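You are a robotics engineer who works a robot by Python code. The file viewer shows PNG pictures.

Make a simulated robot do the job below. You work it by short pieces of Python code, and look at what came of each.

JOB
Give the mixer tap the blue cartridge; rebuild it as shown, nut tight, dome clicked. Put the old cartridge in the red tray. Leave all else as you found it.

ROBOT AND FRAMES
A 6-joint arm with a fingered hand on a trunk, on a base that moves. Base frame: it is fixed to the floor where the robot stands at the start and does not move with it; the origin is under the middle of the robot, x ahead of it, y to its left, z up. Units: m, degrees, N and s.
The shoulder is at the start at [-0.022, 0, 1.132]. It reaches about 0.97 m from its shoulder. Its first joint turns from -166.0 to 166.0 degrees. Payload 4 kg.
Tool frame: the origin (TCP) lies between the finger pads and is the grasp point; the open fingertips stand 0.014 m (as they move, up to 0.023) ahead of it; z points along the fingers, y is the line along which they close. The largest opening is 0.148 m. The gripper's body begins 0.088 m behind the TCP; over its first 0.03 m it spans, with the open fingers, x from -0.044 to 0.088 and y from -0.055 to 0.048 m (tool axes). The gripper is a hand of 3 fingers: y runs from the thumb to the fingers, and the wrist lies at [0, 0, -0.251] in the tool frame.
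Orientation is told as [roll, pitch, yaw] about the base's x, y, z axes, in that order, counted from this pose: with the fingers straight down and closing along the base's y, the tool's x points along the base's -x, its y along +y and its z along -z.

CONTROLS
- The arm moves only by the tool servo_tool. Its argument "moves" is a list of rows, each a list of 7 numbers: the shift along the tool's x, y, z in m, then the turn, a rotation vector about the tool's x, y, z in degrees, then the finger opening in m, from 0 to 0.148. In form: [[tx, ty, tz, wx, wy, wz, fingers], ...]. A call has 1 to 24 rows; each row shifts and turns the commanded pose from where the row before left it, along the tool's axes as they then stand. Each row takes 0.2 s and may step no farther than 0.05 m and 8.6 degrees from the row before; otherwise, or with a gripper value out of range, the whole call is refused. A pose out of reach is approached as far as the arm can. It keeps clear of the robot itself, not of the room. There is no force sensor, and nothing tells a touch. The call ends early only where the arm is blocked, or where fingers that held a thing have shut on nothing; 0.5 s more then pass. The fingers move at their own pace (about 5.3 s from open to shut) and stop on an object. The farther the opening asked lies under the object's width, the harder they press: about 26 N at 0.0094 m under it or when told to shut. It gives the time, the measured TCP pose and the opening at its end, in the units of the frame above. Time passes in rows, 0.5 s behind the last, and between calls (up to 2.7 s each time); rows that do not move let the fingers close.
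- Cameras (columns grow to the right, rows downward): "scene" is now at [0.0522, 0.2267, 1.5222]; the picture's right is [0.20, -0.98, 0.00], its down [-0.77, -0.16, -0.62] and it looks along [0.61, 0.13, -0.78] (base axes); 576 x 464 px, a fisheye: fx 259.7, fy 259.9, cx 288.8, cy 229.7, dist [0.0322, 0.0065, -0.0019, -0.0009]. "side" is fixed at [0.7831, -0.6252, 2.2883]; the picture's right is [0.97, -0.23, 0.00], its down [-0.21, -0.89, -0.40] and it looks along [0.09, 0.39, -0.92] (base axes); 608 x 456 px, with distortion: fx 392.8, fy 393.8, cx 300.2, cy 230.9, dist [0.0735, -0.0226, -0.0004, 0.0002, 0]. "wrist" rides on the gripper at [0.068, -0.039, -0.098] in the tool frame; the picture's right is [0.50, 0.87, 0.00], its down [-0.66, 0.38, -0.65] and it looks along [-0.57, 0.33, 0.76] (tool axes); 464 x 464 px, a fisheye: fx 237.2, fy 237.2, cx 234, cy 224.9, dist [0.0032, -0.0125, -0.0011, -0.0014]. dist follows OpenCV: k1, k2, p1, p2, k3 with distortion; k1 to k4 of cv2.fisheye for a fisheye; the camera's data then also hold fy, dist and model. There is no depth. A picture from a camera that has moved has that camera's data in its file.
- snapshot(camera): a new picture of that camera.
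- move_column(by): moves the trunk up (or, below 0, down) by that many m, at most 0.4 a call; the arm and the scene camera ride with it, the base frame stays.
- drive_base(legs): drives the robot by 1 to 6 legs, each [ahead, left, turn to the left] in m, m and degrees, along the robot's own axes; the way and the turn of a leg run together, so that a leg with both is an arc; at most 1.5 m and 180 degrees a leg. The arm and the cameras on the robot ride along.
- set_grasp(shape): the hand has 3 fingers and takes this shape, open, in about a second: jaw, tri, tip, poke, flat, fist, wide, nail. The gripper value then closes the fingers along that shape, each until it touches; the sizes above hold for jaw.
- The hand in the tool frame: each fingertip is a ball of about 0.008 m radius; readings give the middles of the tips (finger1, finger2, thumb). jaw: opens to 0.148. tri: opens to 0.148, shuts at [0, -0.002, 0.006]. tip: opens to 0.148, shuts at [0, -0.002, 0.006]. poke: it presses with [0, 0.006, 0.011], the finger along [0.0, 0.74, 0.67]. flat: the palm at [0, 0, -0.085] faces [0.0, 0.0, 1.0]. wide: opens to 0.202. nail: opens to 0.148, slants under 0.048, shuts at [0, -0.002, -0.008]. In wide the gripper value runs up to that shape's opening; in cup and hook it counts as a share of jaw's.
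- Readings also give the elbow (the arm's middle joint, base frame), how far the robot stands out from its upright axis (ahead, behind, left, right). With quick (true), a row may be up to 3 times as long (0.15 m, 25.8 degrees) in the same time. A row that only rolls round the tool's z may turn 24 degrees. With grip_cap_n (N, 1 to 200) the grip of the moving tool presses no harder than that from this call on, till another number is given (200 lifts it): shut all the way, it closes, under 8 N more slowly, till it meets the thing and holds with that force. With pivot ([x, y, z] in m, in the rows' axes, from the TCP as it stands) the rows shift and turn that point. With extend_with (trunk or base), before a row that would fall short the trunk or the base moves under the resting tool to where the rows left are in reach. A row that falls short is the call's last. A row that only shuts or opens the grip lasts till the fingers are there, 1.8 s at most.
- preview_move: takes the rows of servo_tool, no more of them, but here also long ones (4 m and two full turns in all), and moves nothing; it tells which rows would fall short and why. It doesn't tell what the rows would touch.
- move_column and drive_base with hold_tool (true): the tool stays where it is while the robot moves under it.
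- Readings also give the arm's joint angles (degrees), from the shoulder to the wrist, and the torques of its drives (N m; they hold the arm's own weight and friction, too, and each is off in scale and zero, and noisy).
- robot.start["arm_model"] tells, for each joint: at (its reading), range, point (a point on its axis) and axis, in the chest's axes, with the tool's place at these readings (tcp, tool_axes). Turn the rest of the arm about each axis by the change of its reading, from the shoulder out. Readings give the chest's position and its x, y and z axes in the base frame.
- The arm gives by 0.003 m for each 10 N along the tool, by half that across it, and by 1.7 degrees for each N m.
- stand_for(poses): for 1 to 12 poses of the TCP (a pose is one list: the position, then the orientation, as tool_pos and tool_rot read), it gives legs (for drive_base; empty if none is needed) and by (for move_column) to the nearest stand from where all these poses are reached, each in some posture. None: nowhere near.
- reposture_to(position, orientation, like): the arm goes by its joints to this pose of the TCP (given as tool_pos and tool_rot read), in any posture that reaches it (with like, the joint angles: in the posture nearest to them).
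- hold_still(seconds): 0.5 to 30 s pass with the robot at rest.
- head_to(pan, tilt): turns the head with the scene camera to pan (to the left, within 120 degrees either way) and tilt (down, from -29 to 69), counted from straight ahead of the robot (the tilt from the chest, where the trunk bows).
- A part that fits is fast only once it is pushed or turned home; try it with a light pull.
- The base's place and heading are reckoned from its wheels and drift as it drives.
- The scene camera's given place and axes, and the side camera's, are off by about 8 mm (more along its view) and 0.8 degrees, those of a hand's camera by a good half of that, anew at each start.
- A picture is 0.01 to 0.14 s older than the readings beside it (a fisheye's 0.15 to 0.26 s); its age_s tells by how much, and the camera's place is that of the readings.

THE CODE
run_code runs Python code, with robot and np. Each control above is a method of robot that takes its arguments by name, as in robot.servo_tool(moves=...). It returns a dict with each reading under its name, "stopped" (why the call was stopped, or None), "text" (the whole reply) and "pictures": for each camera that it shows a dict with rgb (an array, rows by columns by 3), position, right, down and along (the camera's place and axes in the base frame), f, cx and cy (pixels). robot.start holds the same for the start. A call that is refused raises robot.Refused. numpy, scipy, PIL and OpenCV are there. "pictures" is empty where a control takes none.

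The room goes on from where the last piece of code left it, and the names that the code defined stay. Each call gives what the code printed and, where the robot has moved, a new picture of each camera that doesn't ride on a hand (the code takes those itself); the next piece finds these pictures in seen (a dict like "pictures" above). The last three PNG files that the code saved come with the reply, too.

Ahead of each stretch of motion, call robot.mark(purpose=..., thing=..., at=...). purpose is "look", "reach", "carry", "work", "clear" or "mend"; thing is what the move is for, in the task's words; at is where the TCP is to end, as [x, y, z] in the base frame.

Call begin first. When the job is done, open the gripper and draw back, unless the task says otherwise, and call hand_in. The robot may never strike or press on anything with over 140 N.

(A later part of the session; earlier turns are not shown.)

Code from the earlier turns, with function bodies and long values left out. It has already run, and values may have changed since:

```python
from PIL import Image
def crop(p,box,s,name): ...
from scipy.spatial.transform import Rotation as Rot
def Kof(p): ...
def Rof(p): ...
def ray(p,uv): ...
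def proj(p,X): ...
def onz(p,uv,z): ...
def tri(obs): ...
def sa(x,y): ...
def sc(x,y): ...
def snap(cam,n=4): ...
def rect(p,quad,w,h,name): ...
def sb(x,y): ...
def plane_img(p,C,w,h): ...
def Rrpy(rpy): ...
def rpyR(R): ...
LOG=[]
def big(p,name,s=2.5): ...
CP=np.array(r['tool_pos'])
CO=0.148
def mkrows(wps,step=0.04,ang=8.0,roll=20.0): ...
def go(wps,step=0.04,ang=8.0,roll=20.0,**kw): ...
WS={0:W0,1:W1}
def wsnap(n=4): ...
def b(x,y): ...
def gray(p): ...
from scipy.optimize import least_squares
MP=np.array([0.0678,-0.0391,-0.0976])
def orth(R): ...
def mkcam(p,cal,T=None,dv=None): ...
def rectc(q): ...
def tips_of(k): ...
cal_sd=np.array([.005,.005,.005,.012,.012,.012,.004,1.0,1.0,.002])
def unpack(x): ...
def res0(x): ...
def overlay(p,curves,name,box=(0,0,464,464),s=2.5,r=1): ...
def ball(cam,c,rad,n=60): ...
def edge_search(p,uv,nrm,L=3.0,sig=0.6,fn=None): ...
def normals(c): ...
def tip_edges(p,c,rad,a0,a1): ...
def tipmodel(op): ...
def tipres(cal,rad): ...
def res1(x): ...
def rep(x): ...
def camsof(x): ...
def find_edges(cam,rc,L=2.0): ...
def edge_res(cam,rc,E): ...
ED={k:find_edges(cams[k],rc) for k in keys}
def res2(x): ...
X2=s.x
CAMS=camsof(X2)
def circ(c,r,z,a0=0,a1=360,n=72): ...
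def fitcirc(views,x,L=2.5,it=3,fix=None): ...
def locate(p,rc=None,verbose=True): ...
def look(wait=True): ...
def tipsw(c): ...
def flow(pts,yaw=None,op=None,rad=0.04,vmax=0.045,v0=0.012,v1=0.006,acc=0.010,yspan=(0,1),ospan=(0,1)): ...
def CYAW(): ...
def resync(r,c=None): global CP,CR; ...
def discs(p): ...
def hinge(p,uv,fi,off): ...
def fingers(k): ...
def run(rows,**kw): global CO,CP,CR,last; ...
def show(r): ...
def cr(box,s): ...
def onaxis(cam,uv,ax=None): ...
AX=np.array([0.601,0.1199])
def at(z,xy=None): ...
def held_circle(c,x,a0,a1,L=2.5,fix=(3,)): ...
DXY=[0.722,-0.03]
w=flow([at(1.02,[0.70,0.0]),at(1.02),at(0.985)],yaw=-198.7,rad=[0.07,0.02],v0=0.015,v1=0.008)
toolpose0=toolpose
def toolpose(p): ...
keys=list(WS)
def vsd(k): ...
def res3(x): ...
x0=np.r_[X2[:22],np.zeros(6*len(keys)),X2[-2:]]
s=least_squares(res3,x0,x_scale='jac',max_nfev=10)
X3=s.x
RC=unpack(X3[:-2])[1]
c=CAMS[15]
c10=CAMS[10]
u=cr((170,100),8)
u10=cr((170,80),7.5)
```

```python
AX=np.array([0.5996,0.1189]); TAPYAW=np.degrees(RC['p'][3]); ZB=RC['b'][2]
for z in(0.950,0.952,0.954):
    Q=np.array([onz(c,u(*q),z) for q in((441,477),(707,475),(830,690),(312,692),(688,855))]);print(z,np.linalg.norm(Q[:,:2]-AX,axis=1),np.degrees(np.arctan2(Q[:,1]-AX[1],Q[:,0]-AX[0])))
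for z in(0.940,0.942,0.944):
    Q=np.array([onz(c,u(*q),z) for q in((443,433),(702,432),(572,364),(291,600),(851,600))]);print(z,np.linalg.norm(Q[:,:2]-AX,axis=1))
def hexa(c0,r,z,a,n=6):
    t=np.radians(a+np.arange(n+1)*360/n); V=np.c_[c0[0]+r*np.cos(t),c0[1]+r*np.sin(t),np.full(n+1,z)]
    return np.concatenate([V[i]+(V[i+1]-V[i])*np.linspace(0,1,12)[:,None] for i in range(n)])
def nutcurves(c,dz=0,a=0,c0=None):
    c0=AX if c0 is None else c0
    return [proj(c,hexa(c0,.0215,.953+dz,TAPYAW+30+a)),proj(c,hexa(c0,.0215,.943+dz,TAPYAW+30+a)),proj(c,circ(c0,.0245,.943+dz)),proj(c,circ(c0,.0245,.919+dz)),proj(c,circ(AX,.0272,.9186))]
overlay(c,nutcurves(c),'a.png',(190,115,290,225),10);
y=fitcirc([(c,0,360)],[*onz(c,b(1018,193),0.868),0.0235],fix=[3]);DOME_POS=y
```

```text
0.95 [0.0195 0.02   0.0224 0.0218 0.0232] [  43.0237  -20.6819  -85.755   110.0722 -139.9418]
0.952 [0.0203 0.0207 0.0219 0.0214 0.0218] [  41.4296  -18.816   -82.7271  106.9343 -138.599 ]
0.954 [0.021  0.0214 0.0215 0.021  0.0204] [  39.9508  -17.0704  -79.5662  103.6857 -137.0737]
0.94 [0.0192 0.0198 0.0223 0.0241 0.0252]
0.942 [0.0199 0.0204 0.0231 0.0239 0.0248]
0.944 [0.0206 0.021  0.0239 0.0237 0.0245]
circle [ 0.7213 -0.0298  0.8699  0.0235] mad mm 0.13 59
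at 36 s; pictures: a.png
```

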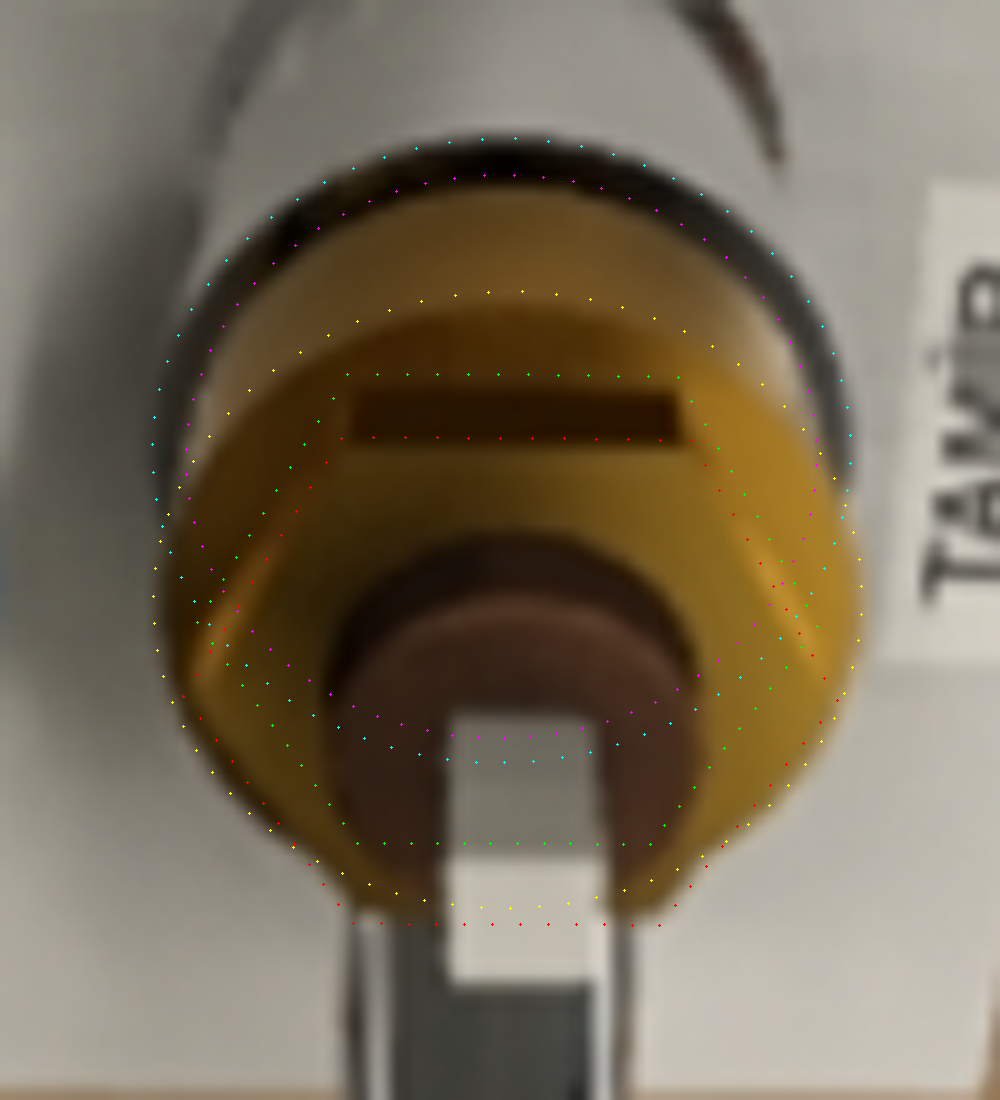

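```python
def nutcurves(c,dz=0,a=0,c0=None):
    c0=AX if c0 is None else c0
    return [proj(c,hexa(c0,.021,.9535+dz,TAPYAW+30+a)),proj(c,circ(c0,.024,.9443+dz)),proj(c,circ(c0,.024,.9205+dz)),proj(c,circ(AX,.0272,.9186))]
AC=np.array([0.5989,0.1194])
go(flow([at(0.9405)],yaw=-228.7,op=0.064)+[(None,None,0.038)])
c=look(); NUT_GRIP=c
i1=overlay(c,nutcurves(c),'a.png',(150,120,330,290),3.5)
robot.mark(purpose='work',thing='nut',at=at(0.9405))
go([(None,-222.7,None),(None,-168.7,None)],roll=9)
c=look()
i2=overlay(c,nutcurves(c,0,60),'a.png',(150,120,330,290),3.5)
Image.fromarray(np.hstack([i1,i2])).save('a.png')
```

```text
t 38.5 [0.5995, 0.1202, 0.9412] [0.1, -0.4, 131.6] open 0.0433 tip r [30.3 29.9 27.4] z [5.3 5.  5.9] q [-24.0, 32.9, 0.0, 93.0, -3.6, 47.7, 164.7] tq [-1.63, -15.13, 0.09, -7.11, 0.09, 0.35, -0.11]
 cmd [0.5989 0.1194 0.9405] [  0.    0.  131.3] meas-cmd mm [0.6 0.8 0.7]
t 39.0 [0.5995, 0.1202, 0.9412] [0.1, -0.4, 131.6] open 0.0433 tip r [30.3 29.9 27.4] z [5.3 5.  5.9] q [-24.0, 32.9, 0.0, 93.0, -3.6, 47.7, 164.7] tq [-1.85, -15.66, 0.22, -6.49, 0.0, 0.33, -0.11]
 wrist 16 cam in tool [ 0.0695 -0.0403 -0.0973] cam in cmd [ 0.0697 -0.0418 -0.0974]
 seen tool [0.6012 0.1192 0.9396] [ -0.01  -0.28 131.56] minus cmd mm [ 2.35 -0.17 -0.95] | camread-cmd [1.8 0.4 0.3] rms px 0.22 199
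t 40.8 [0.6001, 0.1204, 0.9412] [-0.1, 0.0, -168.7] open 0.0432 tip r [29.  29.7 27.4] z [5.1 5.2 5.9] q [-24.1, 32.7, 0.0, 93.3, -3.8, 47.4, 105.2] tq [0.17, -14.84, 0.25, -6.91, -0.43, 0.1, -0.18]
 cmd [0.5989 0.1194 0.9405] [   0.     0.  -168.7] meas-cmd mm [1.2 1.  0.7]
t 41.3 [0.6001, 0.1204, 0.9412] [-0.1, 0.0, -168.7] open 0.0432 tip r [29.  29.7 27.4] z [5.1 5.2 5.9] q [-24.1, 32.7, 0.0, 93.3, -3.8, 47.4, 105.2] tq [0.05, -14.71, 0.16, -7.1, -0.4, 0.11, -0.12]
 wrist 17 cam in tool [ 0.068  -0.039  -0.0973] cam in cmd [ 0.0694 -0.0396 -0.0981]
 seen tool [0.6004 0.1201 0.94  ] [  -0.13    0.06 -168.68] minus cmd mm [ 1.54  0.73 -0.49] | camread-cmd [1.4 1.  0.5] rms px 0.14 234
at 41 s; pictures: scene, side, a.png
```

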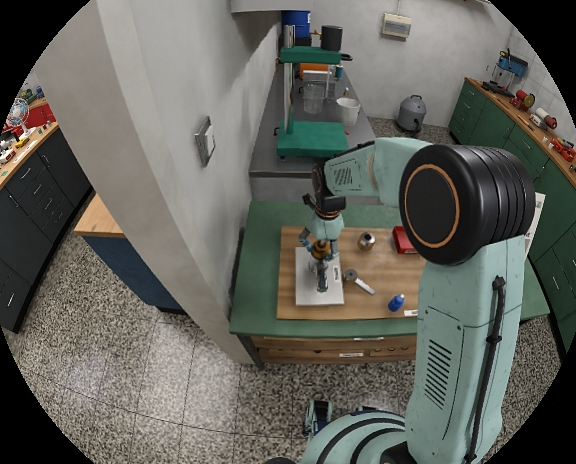

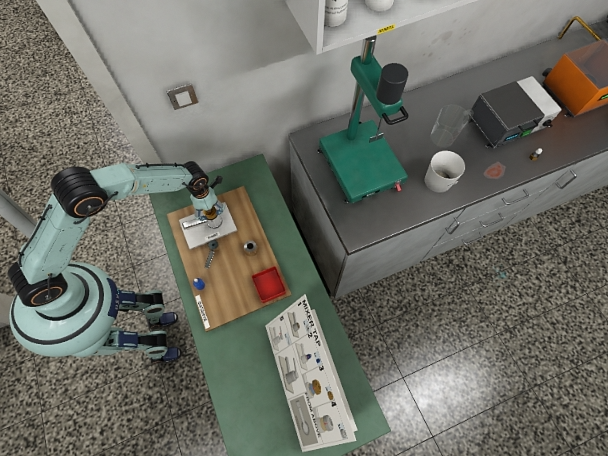

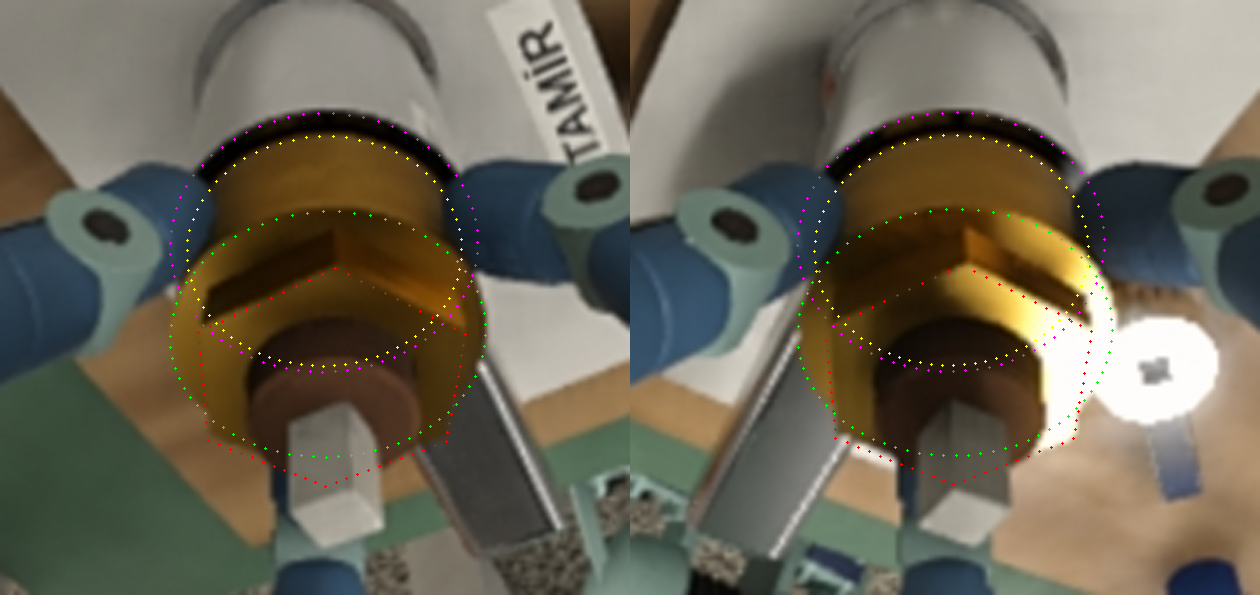

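```python
def twist(y1,z1=None,op=None,rate=8.4):
    """roll about the vertical to yaw y1; if z changes, it is spread over the rows"""
    y0=CYAW(); n=int(np.ceil(abs(y1-y0)/rate)); dz=0 if z1 is None else z1-CP[2]
    return [[0,0,float(-dz/n),0,0,float(-(y1-y0)/n),CO if op is None else op] for i in range(n)]
def nutz(c,z0):
    a=rpyR(c['R'])[2]+210
    y=fitcirc([(c,a-45,a+45)],[*AX,0.9443+z0,0.024],L=2,fix=[0,1,3]); print('  nut rise mm',round((y[2]-0.9443)*1000,2)); return y[2]-0.9443
nutz(CAMS[16],0);nutz(CAMS[17],0)
run(twist(-33.7,op=0.042,rate=20))
c=look(); dz=nutz(c,0.001)
overlay(c,nutcurves(c,dz,195-2.5),'a.png',(150,120,330,290),6);
```

```text
circle [0.5996 0.1189 0.9431 0.024 ] mad mm 0.12 15
  nut rise mm -1.21
circle [0.5996 0.1189 0.9434 0.024 ] mad mm 0.19 14
  nut rise mm -0.85
t 43.2 [0.599, 0.1186, 0.9425] [-0.3, 0.1, -33.5] open 0.0439 tip r [30.7 29.7 29.6] z [5.9 4.9 6.9] q [-24.1, 32.8, 0.0, 93.0, -4.0, 47.8, -29.9] tq [-3.9, -14.12, 0.51, -7.83, 0.21, -0.71, -0.12]
 cmd [0.5989 0.1194 0.9405] [  0.    0.  -33.7] meas-cmd mm [ 0.1 -0.8  2. ]
t 43.7 [0.599, 0.1186, 0.9427] [-0.3, 0.1, -33.5] open 0.0435 tip r [30.4 29.7 29.6] z [5.5 4.9 6.9] q [-24.1, 32.8, 0.0, 93.0, -4.0, 47.9, -29.8] tq [-3.21, -13.97, 0.06, -8.08, 0.27, -0.73, -0.14]
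 wrist 18 cam in tool [ 0.0691 -0.0384 -0.0959] cam in cmd [ 0.0682 -0.0388 -0.0984]
 seen tool [0.599  0.119  0.9407] [ -0.24  -0.03 -33.5 ] minus cmd mm [ 0.08 -0.36  0.17] | camread-cmd [-0.3 -0.   1.3] rms px 0.22 193
circle [0.5996 0.1189 0.9443 0.024 ] mad mm 0.11 15
  nut rise mm -0.05
at 44 s; pictures: scene, side, a.png
```

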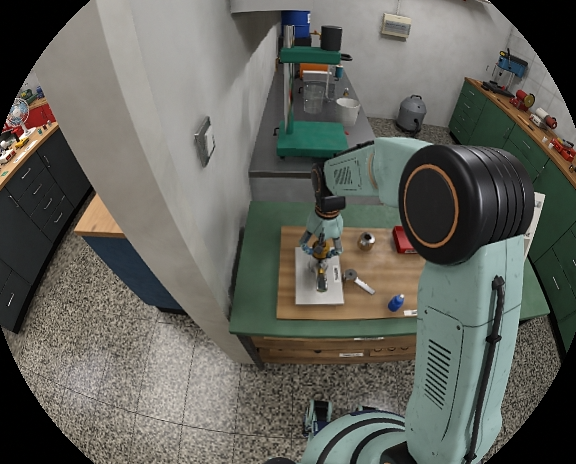

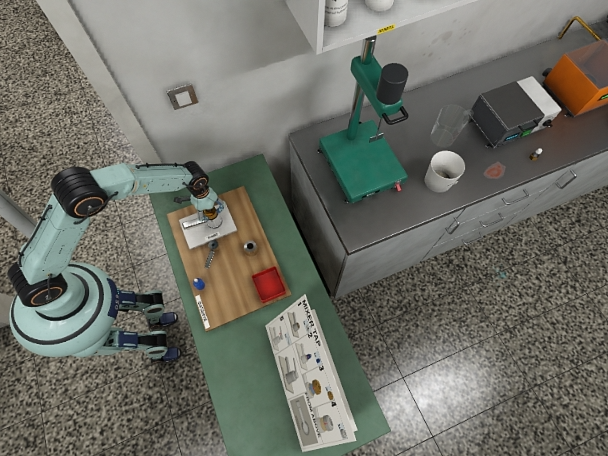

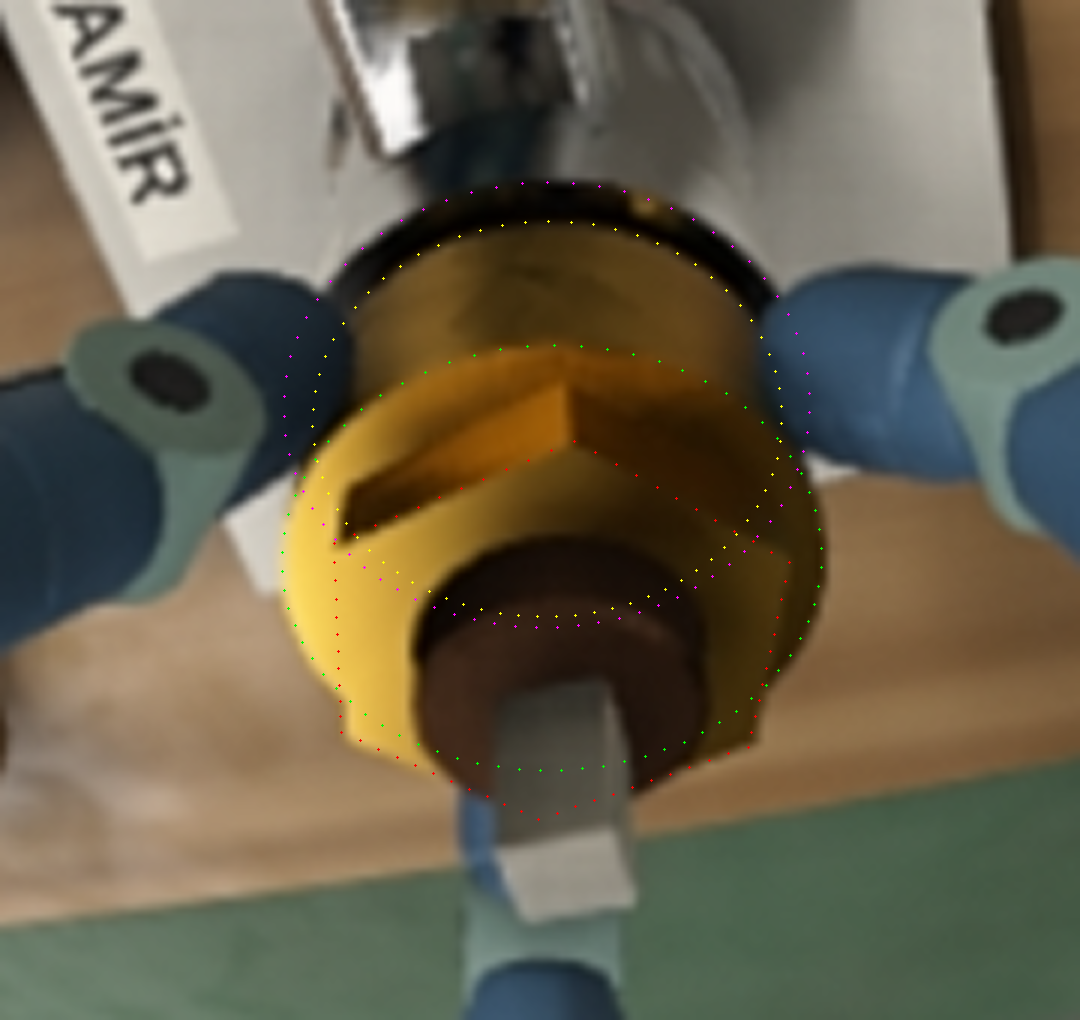

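```python
AM=robot.start['arm_model']
def fk(q,rd=None):
    rd=LOG[-1] if rd is None else rd
    R=np.array(rd['chest axes']).T; t=np.array(rd['chest position']); pts=[];axs=[]
    for i in range(7):
        a=np.array(AM['axis'][i]);p=np.array(AM['point'][i]); pts.append(R@p+t);axs.append(R@a)
        if np.linalg.norm(a)>0:
            Ri=Rot.from_rotvec(a/np.linalg.norm(a)*np.radians(q[i]-AM['at'][i])).as_matrix(); t=t+R@(p-Ri@p); R=R@Ri
    return R@np.array(AM['tcp'])+t,R@np.array(AM['tool_axes']).T,np.array(pts),np.array(axs)
def gfeat(rd):
    T,R,p,a=fk(rd['joint angles'],rd); g=np.array([0,0,1.]); F=np.zeros((7,4))
    for j,(X,n) in enumerate(((p[3],2),(p[5],5),(T,7),(T+R@MP,7))):
        for i in range(n): F[i,j]=a[i]@np.cross(X-p[i],g)
    return F
FREE=[l for l in LOG if l['time_s']<8.5 or 13.5<l['time_s']<17.5 or 23<l['time_s']<28.5 or 30<l['time_s']<36.5]
A=np.vstack([np.c_[gfeat(l)[:,:3],np.eye(7)] for l in FREE]);y=np.concatenate([l['joint torques'] for l in FREE]);wt=1/np.array([.3,.35,1e3,.35,.05,.07,.04])
GC=np.linalg.lstsq(A*np.tile(wt,len(FREE))[:,None],y*np.tile(wt,len(FREE)),rcond=None)[0];print(GC,(A@GC-y).reshape(-1,7).std(0))
def force(rd=None):
    rd=LOG[-1] if rd is None else rd
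    T,R,p,a=fk(rd['joint angles'],rd); tau=np.array(rd['joint torques'])-np.c_[gfeat(rd)[:,:3],np.eye(7)]@GC
    J=np.c_[np.cross(a,T-p),a@R[:,2]]
    f=-np.linalg.lstsq(J*wt[:,None],tau*wt,rcond=None)[0]
    return f,R.T@f[:3]
for l in LOG:
    if l['time_s']>8: f,ft=force(l); print(l['time_s'],f.round(2),'tool',ft.round(1))
_show=show
def show(r):
    _show(r); f,ft=force(); print('   force on hand',f[:3].round(1),'Mz_tool',f[3].round(2),'in tool',ft.round(1))
run(twist(102.3,z1=0.9435))
c=look(); dz=nutz(c,0.001)
overlay(c,nutcurves(c,dz,331-2.5),'a.png',(150,120,330,290),6);
```

```text
[ 12.7266  38.0185 -11.5581  -0.9967   3.2069   0.3989   0.5131   0.0273
  -0.0067  -0.1089] [0.3668 0.3626 0.2262 0.3884 0.0437 0.0735 0.037 ]
8.4 [ 0.19 -0.08 -0.65 -0.  ] tool [-0.2 -0.   0.6]
9.5 [ 0.09 -0.33 -2.18  0.02] tool [-0.2 -0.3  2.2]
10.0 [-0.24 -0.41 -1.46  0.06] tool [ 0.1 -0.5  1.5]
11.2 [-0.31 -0.07 -0.6  -0.04] tool [ 0.3 -0.2  0.6]
11.7 [-0.06  0.11 -1.02  0.05] tool [0.1 0.1 1. ]
13.8 [-0.15  0.04  0.32 -0.02] tool [ 0.2 -0.  -0.3]
14.3 [-0.03  0.    0.24 -0.02] tool [ 0.  -0.  -0.2]
16.7 [-0.17 -0.34  0.86  0.03] tool [ 0.  -0.4 -0.9]
17.2 [ 0.09 -0.02 -0.38  0.  ] tool [-0.1  0.   0.4]
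19.5 [-1.64 -0.71 -2.04  0.  ] tool [ 1.3 -1.2  2. ]
20.0 [-1.79 -0.76 -1.69  0.06] tool [ 1.4 -1.3  1.7]
21.2 [-0.53 -0.2   0.37 -0.02] tool [ 0.4 -0.4 -0.4]
21.7 [-0.49 -0.39 -0.05  0.  ] tool [ 0.3 -0.5  0. ]
23.2 [ 0.23 -0.05 -1.09  0.02] tool [-0.2  0.   1.1]
23.7 [ 0.07 -0.18  0.4   0.01] tool [-0.1 -0.1 -0.4]
27.8 [ 0.23 -0.08 -0.25  0.01] tool [-0.2  0.   0.2]
28.3 [ 0.28  0.12 -0.16 -0.06] tool [-0.2  0.2  0.2]
28.8 [-0.5  -0.1   3.69 -0.03] tool [ 0.4 -0.2 -3.7]
30.7 [ 0.44  0.16  0.15 -0.03] tool [-0.4  0.3 -0.1]
35.7 [-0.71 -0.15 -0.3   0.  ] tool [-0.6  0.4  0.3]
36.2 [ 0.13 -0.05  0.4   0.06] tool [ 0.1  0.  -0.4]
38.5 [ 1.3   0.45 -1.62 -0.02] tool [ 0.5 -1.3  1.6]
39.0 [ 1.25  0.71 -1.98  0.  ] tool [ 0.3 -1.4  2. ]
40.8 [-0.79  2.51 -0.33  0.04] tool [-0.3 -2.6  0.3]
41.3 [-0.78  2.47 -0.29 -0.01] tool [-0.3 -2.6  0.3]
43.2 [-1.8  -2.75  1.61  0.06] tool [-0.  -3.3 -1.6]
43.7 [-1.9  -2.76  1.78  0.05] tool [ 0.1 -3.4 -1.8]
t 47.6 [0.5994, 0.1195, 0.9436] [0.2, -0.1, 102.4] open 0.0427 tip r [32.2 29.5 29.6] z [5.1 5.5 6.9] q [-24.1, 32.6, 0.0, 93.0, -4.0, 47.9, -165.7] tq [-2.42, -16.04, 0.54, -7.3, 0.13, 0.15, -0.12]
   force on hand [ 0.9 -0.3 -2.7] Mz_tool 0.02 in tool [ 0.5 -0.8  2.7]
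 cmd [0.5989 0.1194 0.9435] [  0.    0.  102.3] meas-cmd mm [0.5 0.1 0.1]
t 48.1 [0.5993, 0.1193, 0.9437] [0.2, 0.0, 102.4] open 0.0431 tip r [31.8 31.3 29.6] z [6.  6.8 6.9] q [-24.1, 32.5, 0.0, 93.0, -4.0, 47.9, -165.5] tq [-2.43, -15.53, 0.76, -7.45, 0.06, 0.13, -0.14]
   force on hand [ 0.6 -0.2 -2. ] Mz_tool 0.04 in tool [ 0.3 -0.6  2. ]
 wrist 19 cam in tool [ 0.0673 -0.0393 -0.0958] cam in cmd [ 0.0674 -0.0402 -0.0959]
 seen tool [0.6012 0.1188 0.9428] [  0.04  -0.04 102.3 ] minus cmd mm [ 2.29 -0.58 -0.72] | camread-cmd [ 0.6  0.1 -0.8] rms px 0.11 202
circle [0.5996 0.1189 0.9441 0.024 ] mad mm 0.15 15
  nut rise mm -0.21
at 48 s; pictures: scene, side, a.png
```

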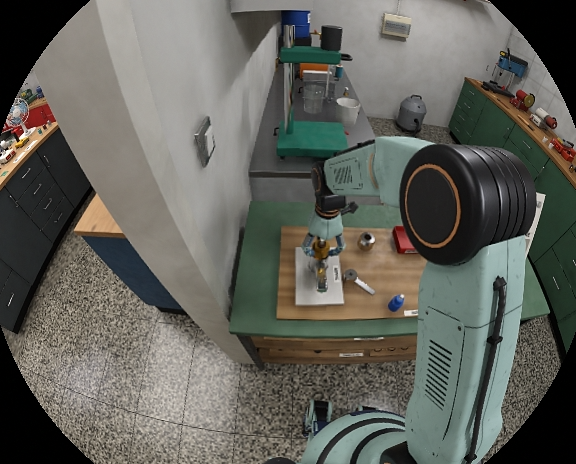

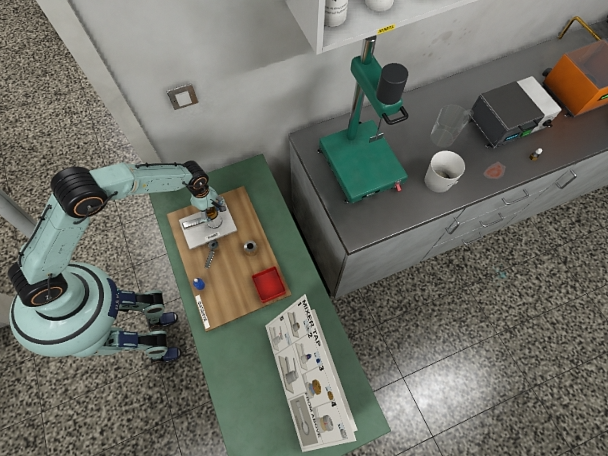

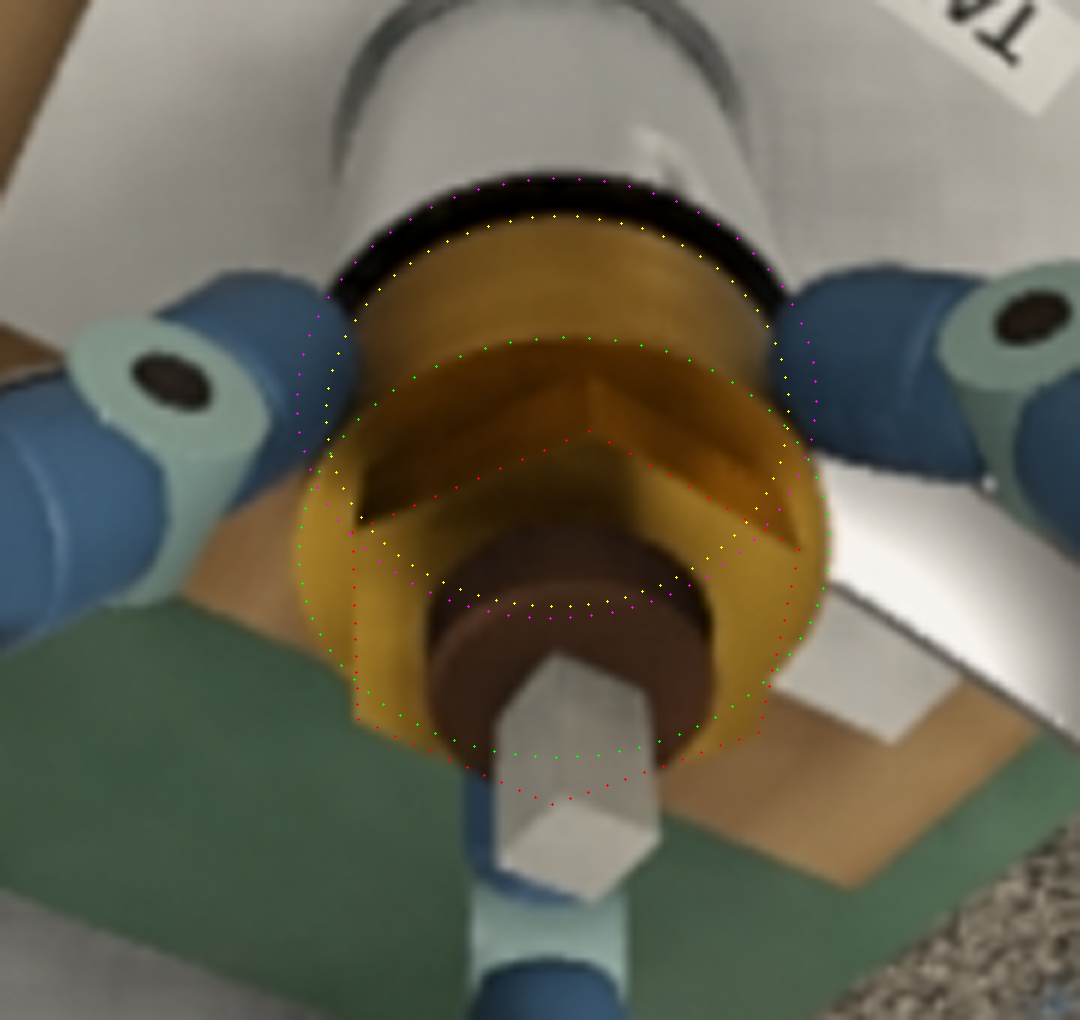

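```python
go([(at(0.9465),None,None,0.0015)])
c=look(False); dz=nutz(c,0.001)
```

```text
t 48.8 [0.5991, 0.1195, 0.9461] [0.2, 0.0, 102.4] open 0.0432 tip r [31.8 31.3 29.6] z [6.  6.8 6.9] q [-24.2, 32.3, 0.0, 93.0, -4.0, 48.2, -165.6] tq [-2.15, -16.21, 0.48, -8.25, 0.07, 0.05, -0.17]
   force on hand [ 0.3 -0.3 -3.4] Mz_tool 0.06 in tool [ 0.3 -0.2  3.4]
 cmd [0.5989 0.1194 0.9465] [  0.    0.  102.3] meas-cmd mm [ 0.2  0.1 -0.4]
 wrist 20 cam in tool [ 0.068  -0.039  -0.0969] cam in cmd [ 0.0679 -0.0396 -0.0964]
 seen tool [0.6011 0.1187 0.9444] [  0.05  -0.03 102.27] minus cmd mm [ 2.17 -0.74 -2.13] | camread-cmd [ 0.3 -0.1 -0.9] rms px 0.14 209
circle [0.5996 0.1189 0.9439 0.024 ] mad mm 0.06 15
  nut rise mm -0.37
at 49 s; pictures: scene, side
```

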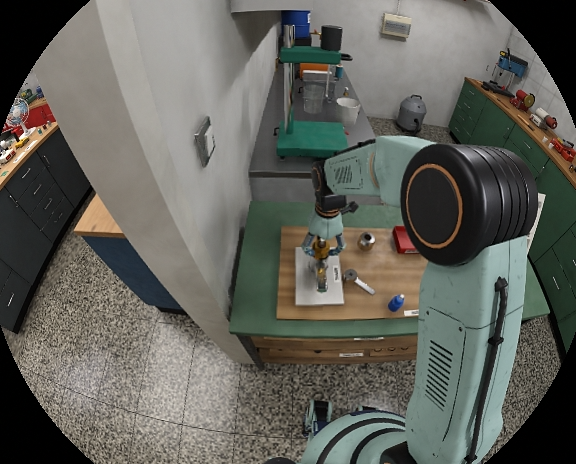

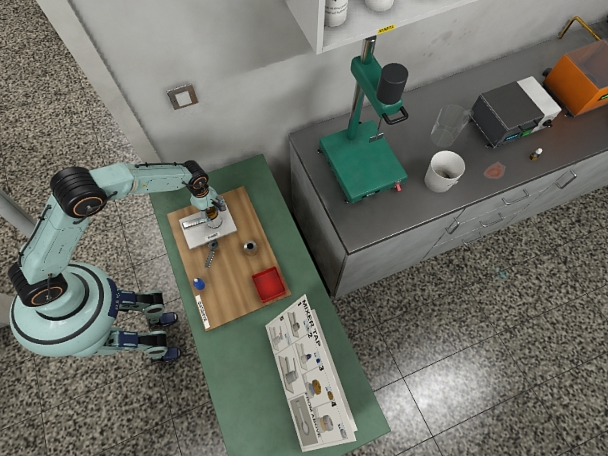

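```python
def rewind(y1,z1,op=0.060):
    rows=[[0,0,0,0,0,0,op]]; y0=CYAW(); dz=z1-CP[2]; s=np.sign(y1-y0)
    rows.append([0,0,float(-dz),0,0,float(-s*8),op]); rem=y1-y0-s*8; n=int(np.ceil(abs(rem)/23.5))
    return rows+[[0,0,0,0,0,float(-rem/n),op]]*n
def stroke(y1,z1,op,rate=20,nz=3):
    y0=CYAW(); dz=z1-CP[2]; s=np.sign(y1-y0); rem=y1-y0-s*8.4*2; n=int(np.ceil(abs(rem)/rate))
    a=[0,0,float(-dz/2),0,0,float(-s*8.4),op]
    return [a]+[[0,0,0,0,0,float(-rem/n),op]]*n+[a]
run(rewind(-228.7,0.9405)+[[0,0,0,0,0,0,0.039]])
run(stroke(102.3,0.9435,0.039))
c=look(); dz=nutz(c,0.001)
overlay(c,nutcurves(c,dz,662-2.5),'a.png',(150,120,330,290),6);
```

```text
t 55.0 [0.5991, 0.1189, 0.941] [-0.1, -0.1, 131.4] open 0.0452 tip r [29.7 29.7 28.7] z [5.  5.6 4.8] q [-24.0, 32.7, 0.0, 93.4, -3.7, 47.4, 165.1] tq [-2.29, -17.02, 0.07, -9.42, 0.09, -0.25, -0.12]
   force on hand [-0.8 -0.9 -4.7] Mz_tool 0.01 in tool [0.1 1.2 4.7]
 cmd [0.5989 0.1194 0.9405] [  0.    0.  131.3] meas-cmd mm [ 0.2 -0.5  0.5]
t 59.1 [0.5993, 0.1181, 0.9421] [0.3, 0.0, 102.7] open 0.0453 tip r [29.7 29.7 28.7] z [5.  4.3 4.8] q [-24.0, 32.7, 0.0, 93.0, -3.7, 48.0, -166.1] tq [-2.8, -18.62, 0.2, -11.74, -0.14, -0.75, -0.22]
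   force on hand [-3.  -1.3 -7.4] Mz_tool 0.14 in tool [0.7 3.2 7.4]
 cmd [0.5989 0.1194 0.9435] [  0.    0.  102.3] meas-cmd mm [ 0.4 -1.3 -1.4]
t 59.6 [0.5993, 0.1181, 0.9421] [0.3, 0.0, 102.7] open 0.0453 tip r [29.7 29.7 28.7] z [5.  4.3 4.8] q [-24.0, 32.7, 0.0, 93.0, -3.7, 48.0, -166.1] tq [-2.49, -18.7, 0.1, -11.39, -0.05, -0.82, -0.13]
   force on hand [-3.1 -1.4 -7.1] Mz_tool 0.04 in tool [0.7 3.3 7.1]
 wrist 21 cam in tool [ 0.0671 -0.0399 -0.0975] cam in cmd [ 0.0682 -0.041  -0.0959]
 seen tool [0.6007 0.1182 0.9415] [  0.27  -0.18 102.54] minus cmd mm [ 1.81 -1.23 -2.04] | camread-cmd [ 0.8 -0.7 -1.4] rms px 0.12 204
circle [0.5996 0.1189 0.9454 0.024 ] mad mm 0.1 15
  nut rise mm 1.13
at 60 s; pictures: scene, side, a.png
```

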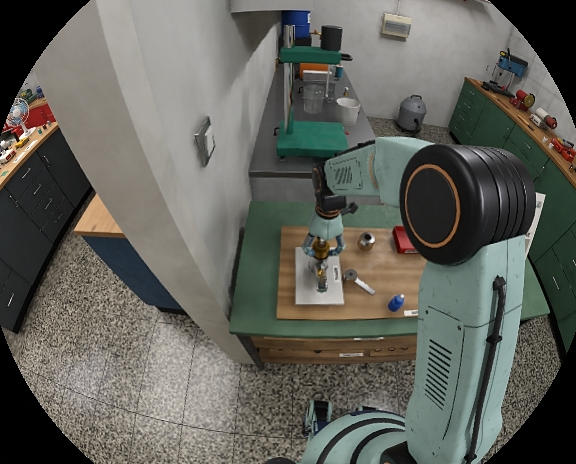

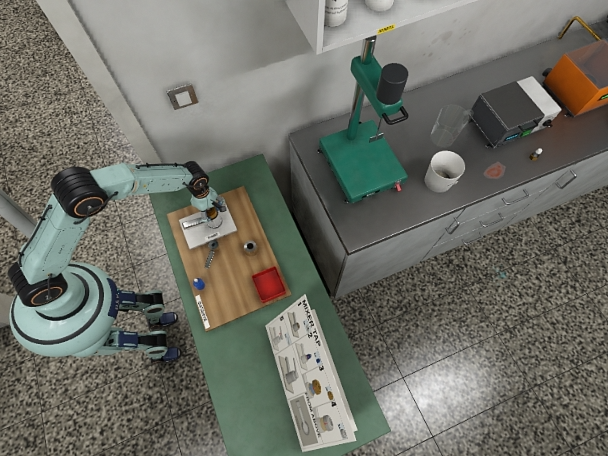

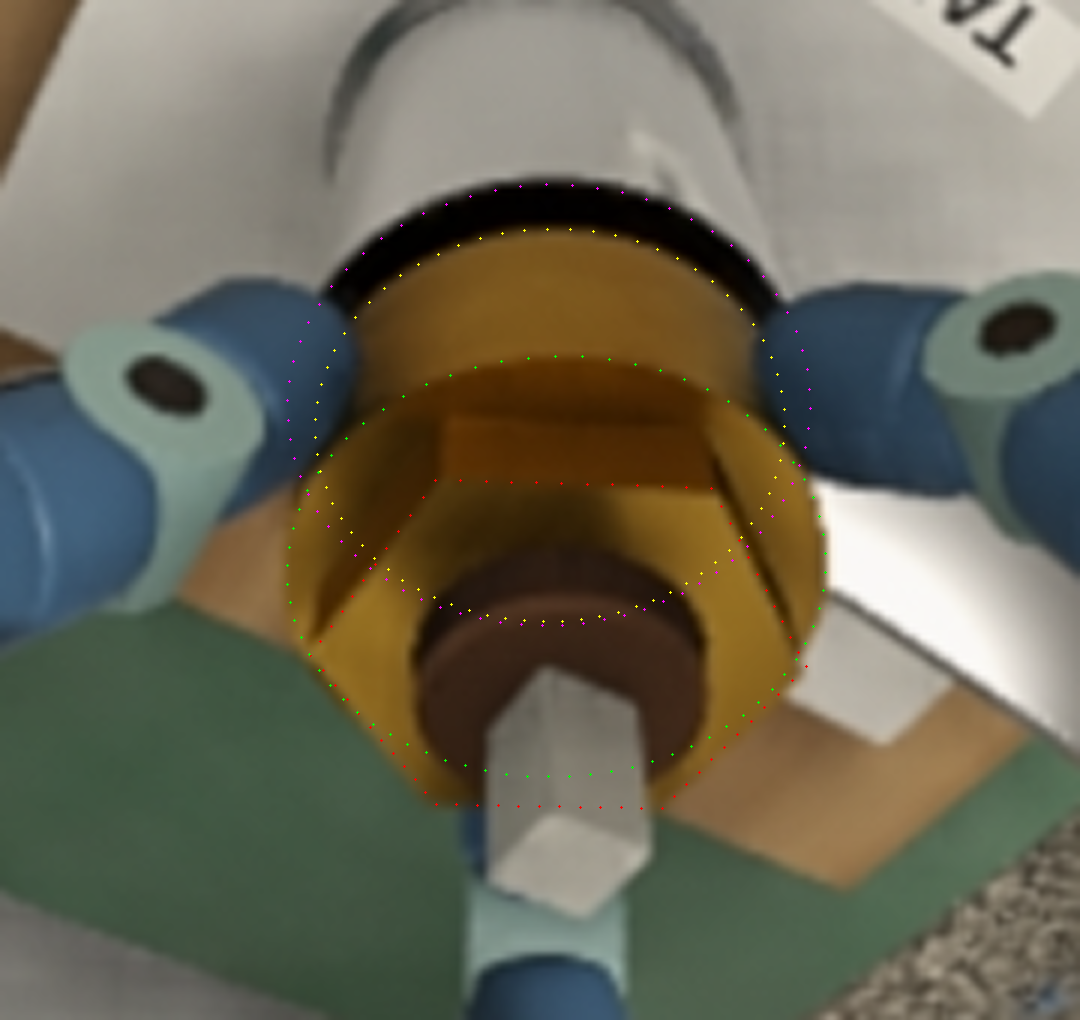

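```python
run(rewind(-228.7,0.9418)+[[0,0,0,0,0,0,0.040]])
run(stroke(-123.7,0.9432,0.040))
c=look(); dz=nutz(c,0.002)
overlay(c,nutcurves(c,dz,767-2.5),'a.png',(150,120,330,290),6);
```

```text
t 64.9 [0.5991, 0.1199, 0.943] [0.0, -0.2, 131.4] open 0.0457 tip r [29.7 29.2 28.7] z [4.8 5.  4.8] q [-24.0, 32.6, 0.0, 93.2, -3.5, 47.7, 164.8] tq [-1.57, -15.83, 0.67, -7.9, -0.12, -0.19, -0.16]
   force on hand [-0.9  0.2 -2. ] Mz_tool 0.05 in tool [-0.8  0.6  2. ]
 cmd [0.5989 0.1194 0.9418] [  0.    0.  131.3] meas-cmd mm [0.2 0.5 1.2]
t 66.7 [0.5989, 0.1196, 0.944] [0.0, -0.2, -123.6] open 0.045 tip r [28.5 28.7 28.7] z [4.8 5.3 4.8] q [-24.2, 32.4, 0.0, 93.3, -4.0, 47.8, 60.4] tq [-2.75, -17.44, 0.44, -8.84, 0.09, -0.36, -0.1]
   force on hand [-1.  -1.1 -4.8] Mz_tool 0.01 in tool [-1.5 -0.2  4.8]
 cmd [0.5989 0.1194 0.9432] [   0.     0.  -123.7] meas-cmd mm [0.  0.2 0.8]
t 67.2 [0.5989, 0.1196, 0.9442] [-0.1, -0.2, -123.6] open 0.0445 tip r [28.5 28.7 28.7] z [4.8 5.7 4.8] q [-24.2, 32.4, 0.0, 93.2, -4.0, 47.9, 60.4] tq [-2.29, -17.25, 0.35, -10.24, 0.01, -0.28, -0.04]
   force on hand [-1.3 -0.5 -5.5] Mz_tool -0.05 in tool [-1.1 -0.8  5.5]
 wrist 22 cam in tool [ 0.0673 -0.0386 -0.0983] cam in cmd [ 0.0677 -0.0387 -0.0991]
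 seen tool [0.5996 0.1199 0.943 ] [   0.02   -0.11 -123.64] minus cmd mm [ 0.71  0.5  -0.21] | camread-cmd [ 0.1 -0.   1.2] rms px 0.2 242
circle [0.5996 0.1189 0.9464 0.024 ] mad mm 0.09 12
  nut rise mm 2.05
at 67 s; pictures: scene, side, a.png
```

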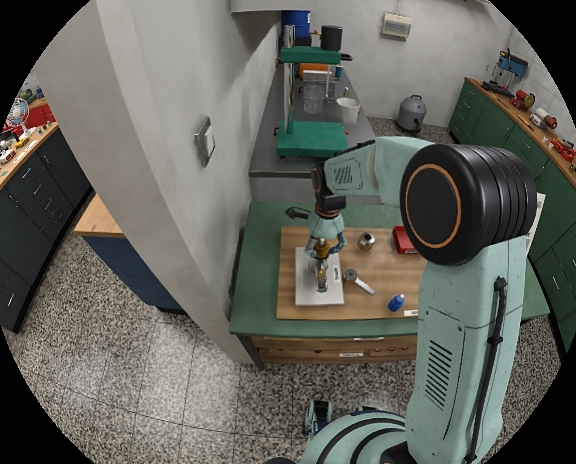

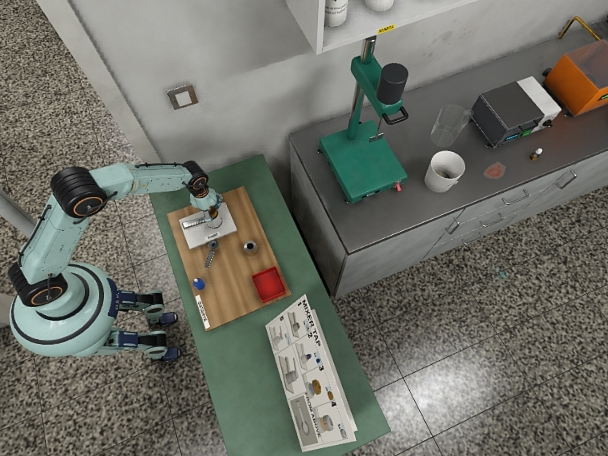

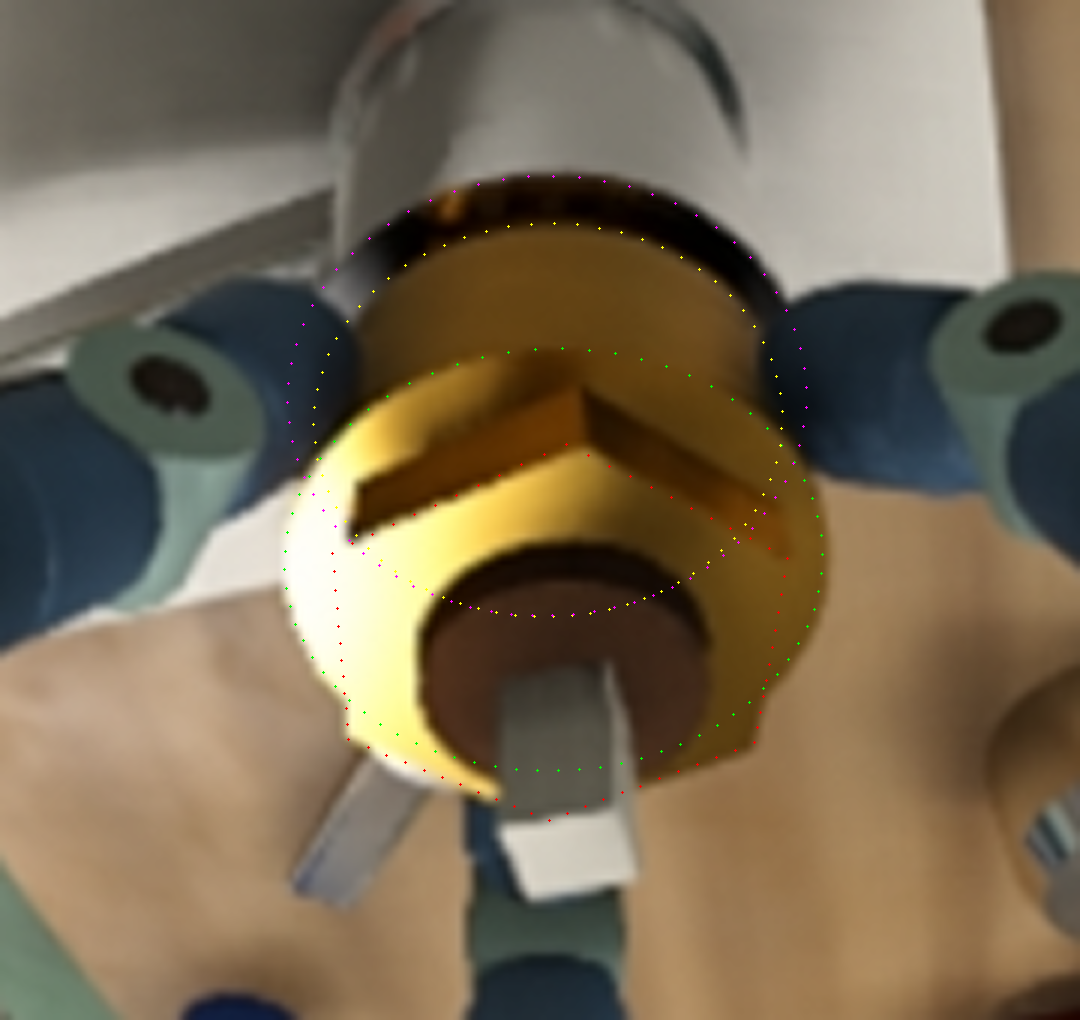

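```python
run(stroke(-18.7,0.9440,0.040))
if force()[0][2]<-3: run(stroke(102.3,0.9448,0.040))
c=look(); dz=nutz(c,0.003)
overlay(c,nutcurves(c,dz,659.5+CYAW()+228.7),'a.png',(150,120,330,290),6);
```

```text
t 69.0 [0.5998, 0.1186, 0.9449] [0.0, 0.0, -18.5] open 0.0442 tip r [30.2 29.2 28.7] z [4.6 5.6 4.8] q [-24.1, 32.4, 0.0, 93.2, -4.0, 47.9, -44.7] tq [-3.28, -17.36, 0.21, -8.91, 0.07, -0.3, -0.12]
   force on hand [-0.7 -1.2 -4.9] Mz_tool 0.05 in tool [ 0.3 -1.4  4.9]
 cmd [0.5989 0.1194 0.944 ] [  0.    0.  -18.7] meas-cmd mm [ 0.9 -0.8  0.9]
t 70.9 [0.5997, 0.1195, 0.9448] [0.2, 0.0, 102.5] open 0.0442 tip r [30.3 29.2 28.3] z [5.1 5.6 5.1] q [-24.1, 32.5, 0.0, 93.0, -3.9, 48.1, -165.8] tq [-1.85, -16.62, -0.03, -9.83, 0.05, -0.18, -0.12]
   force on hand [-0.8 -0.4 -4.4] Mz_tool -0.0 in tool [0.3 0.9 4.4]
 cmd [0.5989 0.1194 0.9448] [  0.    0.  102.3] meas-cmd mm [0.8 0.1 0. ]
t 71.4 [0.5997, 0.1195, 0.9448] [0.1, 0.0, 102.3] open 0.0442 tip r [30.3 29.2 28.3] z [5.1 5.6 5.1] q [-24.1, 32.4, 0.0, 93.0, -3.9, 48.1, -165.7] tq [-1.97, -17.59, 0.48, -9.31, -0.02, -0.13, -0.14]
   force on hand [-0.6 -0.1 -5.7] Mz_tool 0.03 in tool [-0.   0.6  5.7]
 wrist 23 cam in tool [ 0.0685 -0.0408 -0.0972] cam in cmd [ 0.0686 -0.0418 -0.0971]
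 seen tool [0.6012 0.1188 0.944 ] [  0.06  -0.09 102.32] minus cmd mm [ 2.33 -0.61 -0.84] | camread-cmd [ 1.8  0.  -0.2] rms px 0.12 203
circle [0.5996 0.1189 0.9469 0.024 ] mad mm 0.08 14
  nut rise mm 2.59
at 71 s; pictures: scene, side, a.png
```

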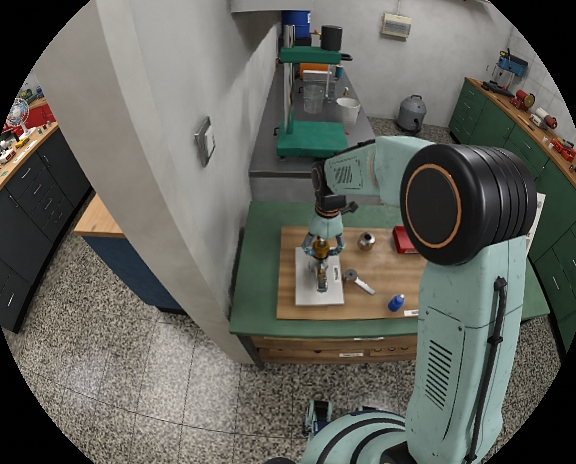

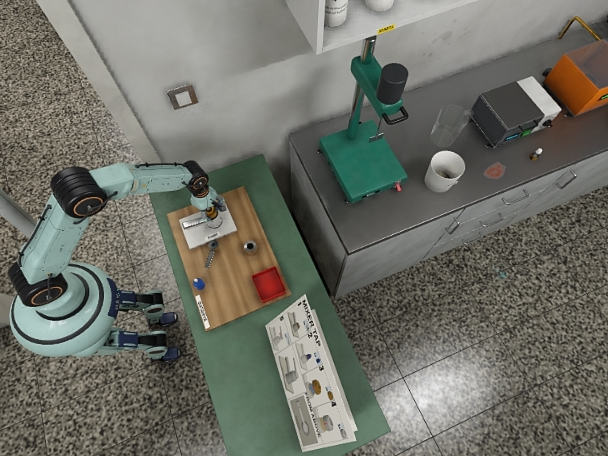

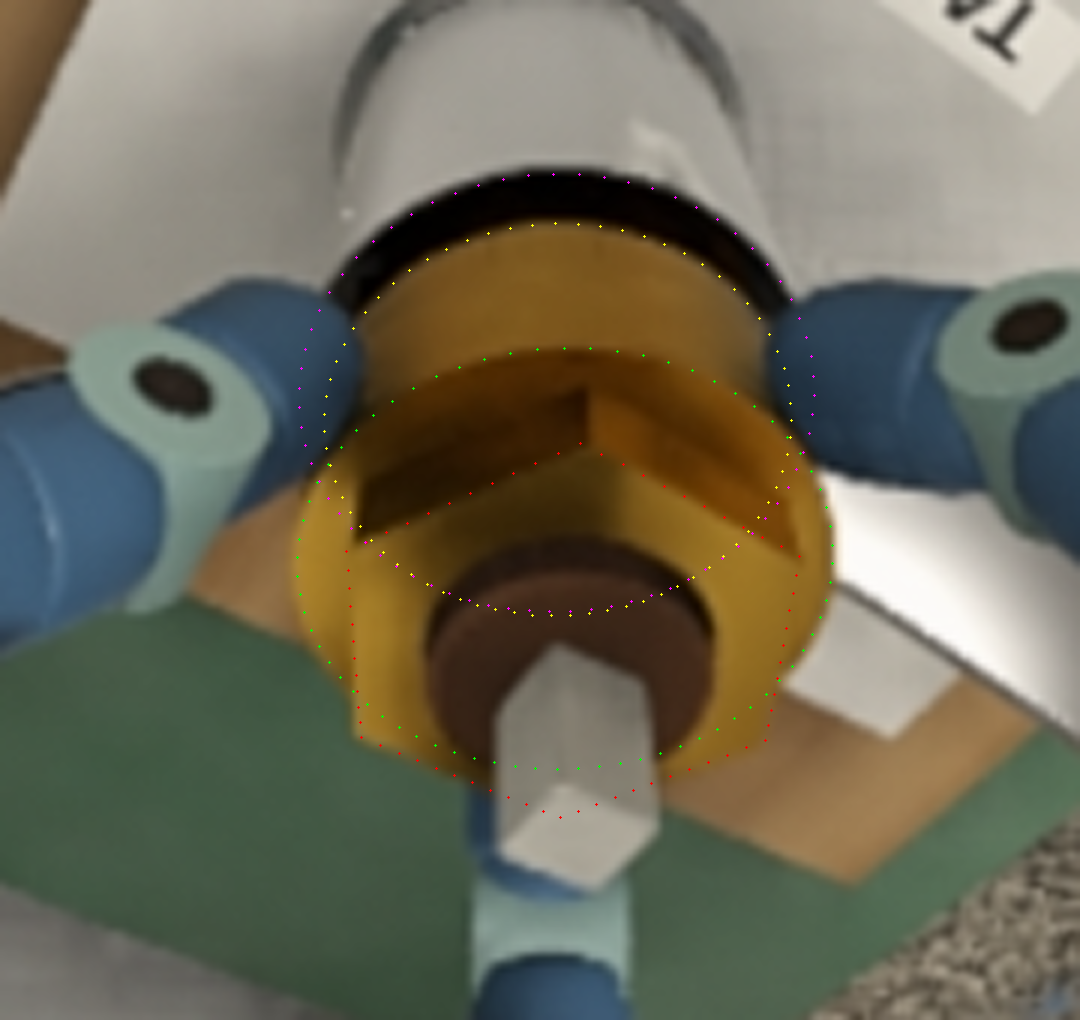

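```python
TOT=989.5
def unscrew_stroke(z0):
    global TOT
    run(rewind(-228.7,z0)+[[0,0,0,0,0,0,0.040]])
    for y,dz in((-108.7,0.0016),(-18.7,0.0023),(102.3,0.0030)):
        y0=CYAW(); r=run(stroke(y,z0+dz,0.040)); TOT+=y-y0
        if r['stopped'] or force()[0][2]>-2.6: break
    print('total',TOT)
unscrew_stroke(0.9431)
c=look(); dz=nutz(c,0.005)
overlay(c,nutcurves(c,dz,TOT),'a.png',(150,120,330,290),6);
```

```text
t 76.9 [0.6002, 0.1193, 0.9423] [0.0, -0.2, 131.2] open 0.045 tip r [29.3 28.9 28.3] z [5.1 4.4 5.1] q [-24.1, 32.5, 0.0, 93.1, -3.7, 47.9, 165.1] tq [-2.2, -15.44, 0.44, -8.06, 0.04, -0.15, -0.15]
   force on hand [-0.5 -0.5 -1.6] Mz_tool 0.04 in tool [0.1 0.7 1.6]
 cmd [0.5989 0.1194 0.9431] [  0.    0.  131.3] meas-cmd mm [ 1.3 -0.1 -0.8]
t 78.9 [0.5978, 0.1196, 0.9456] [-0.1, -0.1, -108.3] open 0.045 tip r [28.5 29.3 28.9] z [4.8 6.2 5.6] q [-24.2, 32.4, 0.0, 93.1, -4.0, 48.1, 45.1] tq [-2.66, -17.44, 0.01, -10.69, -0.02, -0.76, -0.08]
   force on hand [-2.9 -1.4 -5. ] Mz_tool -0.0 in tool [-2.2 -2.3  5. ]
 cmd [0.5989 0.1194 0.9447] [   0.     0.  -108.7] meas-cmd mm [-1.1  0.2  0.9]
t 80.5 [0.5991, 0.1193, 0.9445] [-0.1, 0.1, -18.5] open 0.0446 tip r [29.5 28.5 28.9] z [4.8 5.7 5.6] q [-24.2, 32.4, 0.0, 93.0, -4.1, 48.3, -44.6] tq [-5.11, -17.13, -0.16, -10.15, 0.4, -0.46, -0.12]
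   force on hand [-0.5 -3.5 -5.1] Mz_tool 0.08 in tool [-0.6 -3.4  5.2]
 cmd [0.5989 0.1194 0.9454] [  0.    0.  -18.7] meas-cmd mm [ 0.2 -0.1 -0.9]
t 82.4 [0.5999, 0.1197, 0.9457] [0.2, 0.1, 102.6] open 0.0442 tip r [30.  28.4 28.6] z [6.3 5.3 5.4] q [-24.2, 32.4, 0.0, 92.8, -4.0, 48.5, -166.0] tq [-2.13, -17.19, 0.45, -9.37, 0.13, 0.0, -0.11]
   force on hand [ 0.1 -0.5 -5.4] Mz_tool -0.01 in tool [0.5 0.  5.4]
 cmd [0.5989 0.1194 0.9461] [  0.    0.  102.3] meas-cmd mm [ 1.   0.3 -0.4]
total 1320.4999999999998
t 82.9 [0.5999, 0.1197, 0.9458] [0.1, 0.1, 102.6] open 0.0445 tip r [30.  28.4 28.6] z [6.3 5.3 5.4] q [-24.2, 32.4, 0.0, 92.8, -4.0, 48.5, -165.8] tq [-2.6, -17.59, 0.24, -9.07, -0.06, -0.14, -0.13]
   force on hand [-0.5 -0.2 -5.5] Mz_tool 0.05 in tool [0.1 0.6 5.5]
 wrist 24 cam in tool [ 0.0681 -0.0398 -0.0971] cam in cmd [ 0.0677 -0.0413 -0.0968]
 seen tool [0.6012 0.1186 0.945 ] [  0.22   0.01 102.51] minus cmd mm [ 2.27 -0.77 -1.12] | camread-cmd [ 1.4  0.3 -0.6] rms px 0.13 201
circle [0.5996 0.1189 0.9481 0.024 ] mad mm 0.11 15
  nut rise mm 3.78
at 83 s; pictures: scene, side, a.png
```

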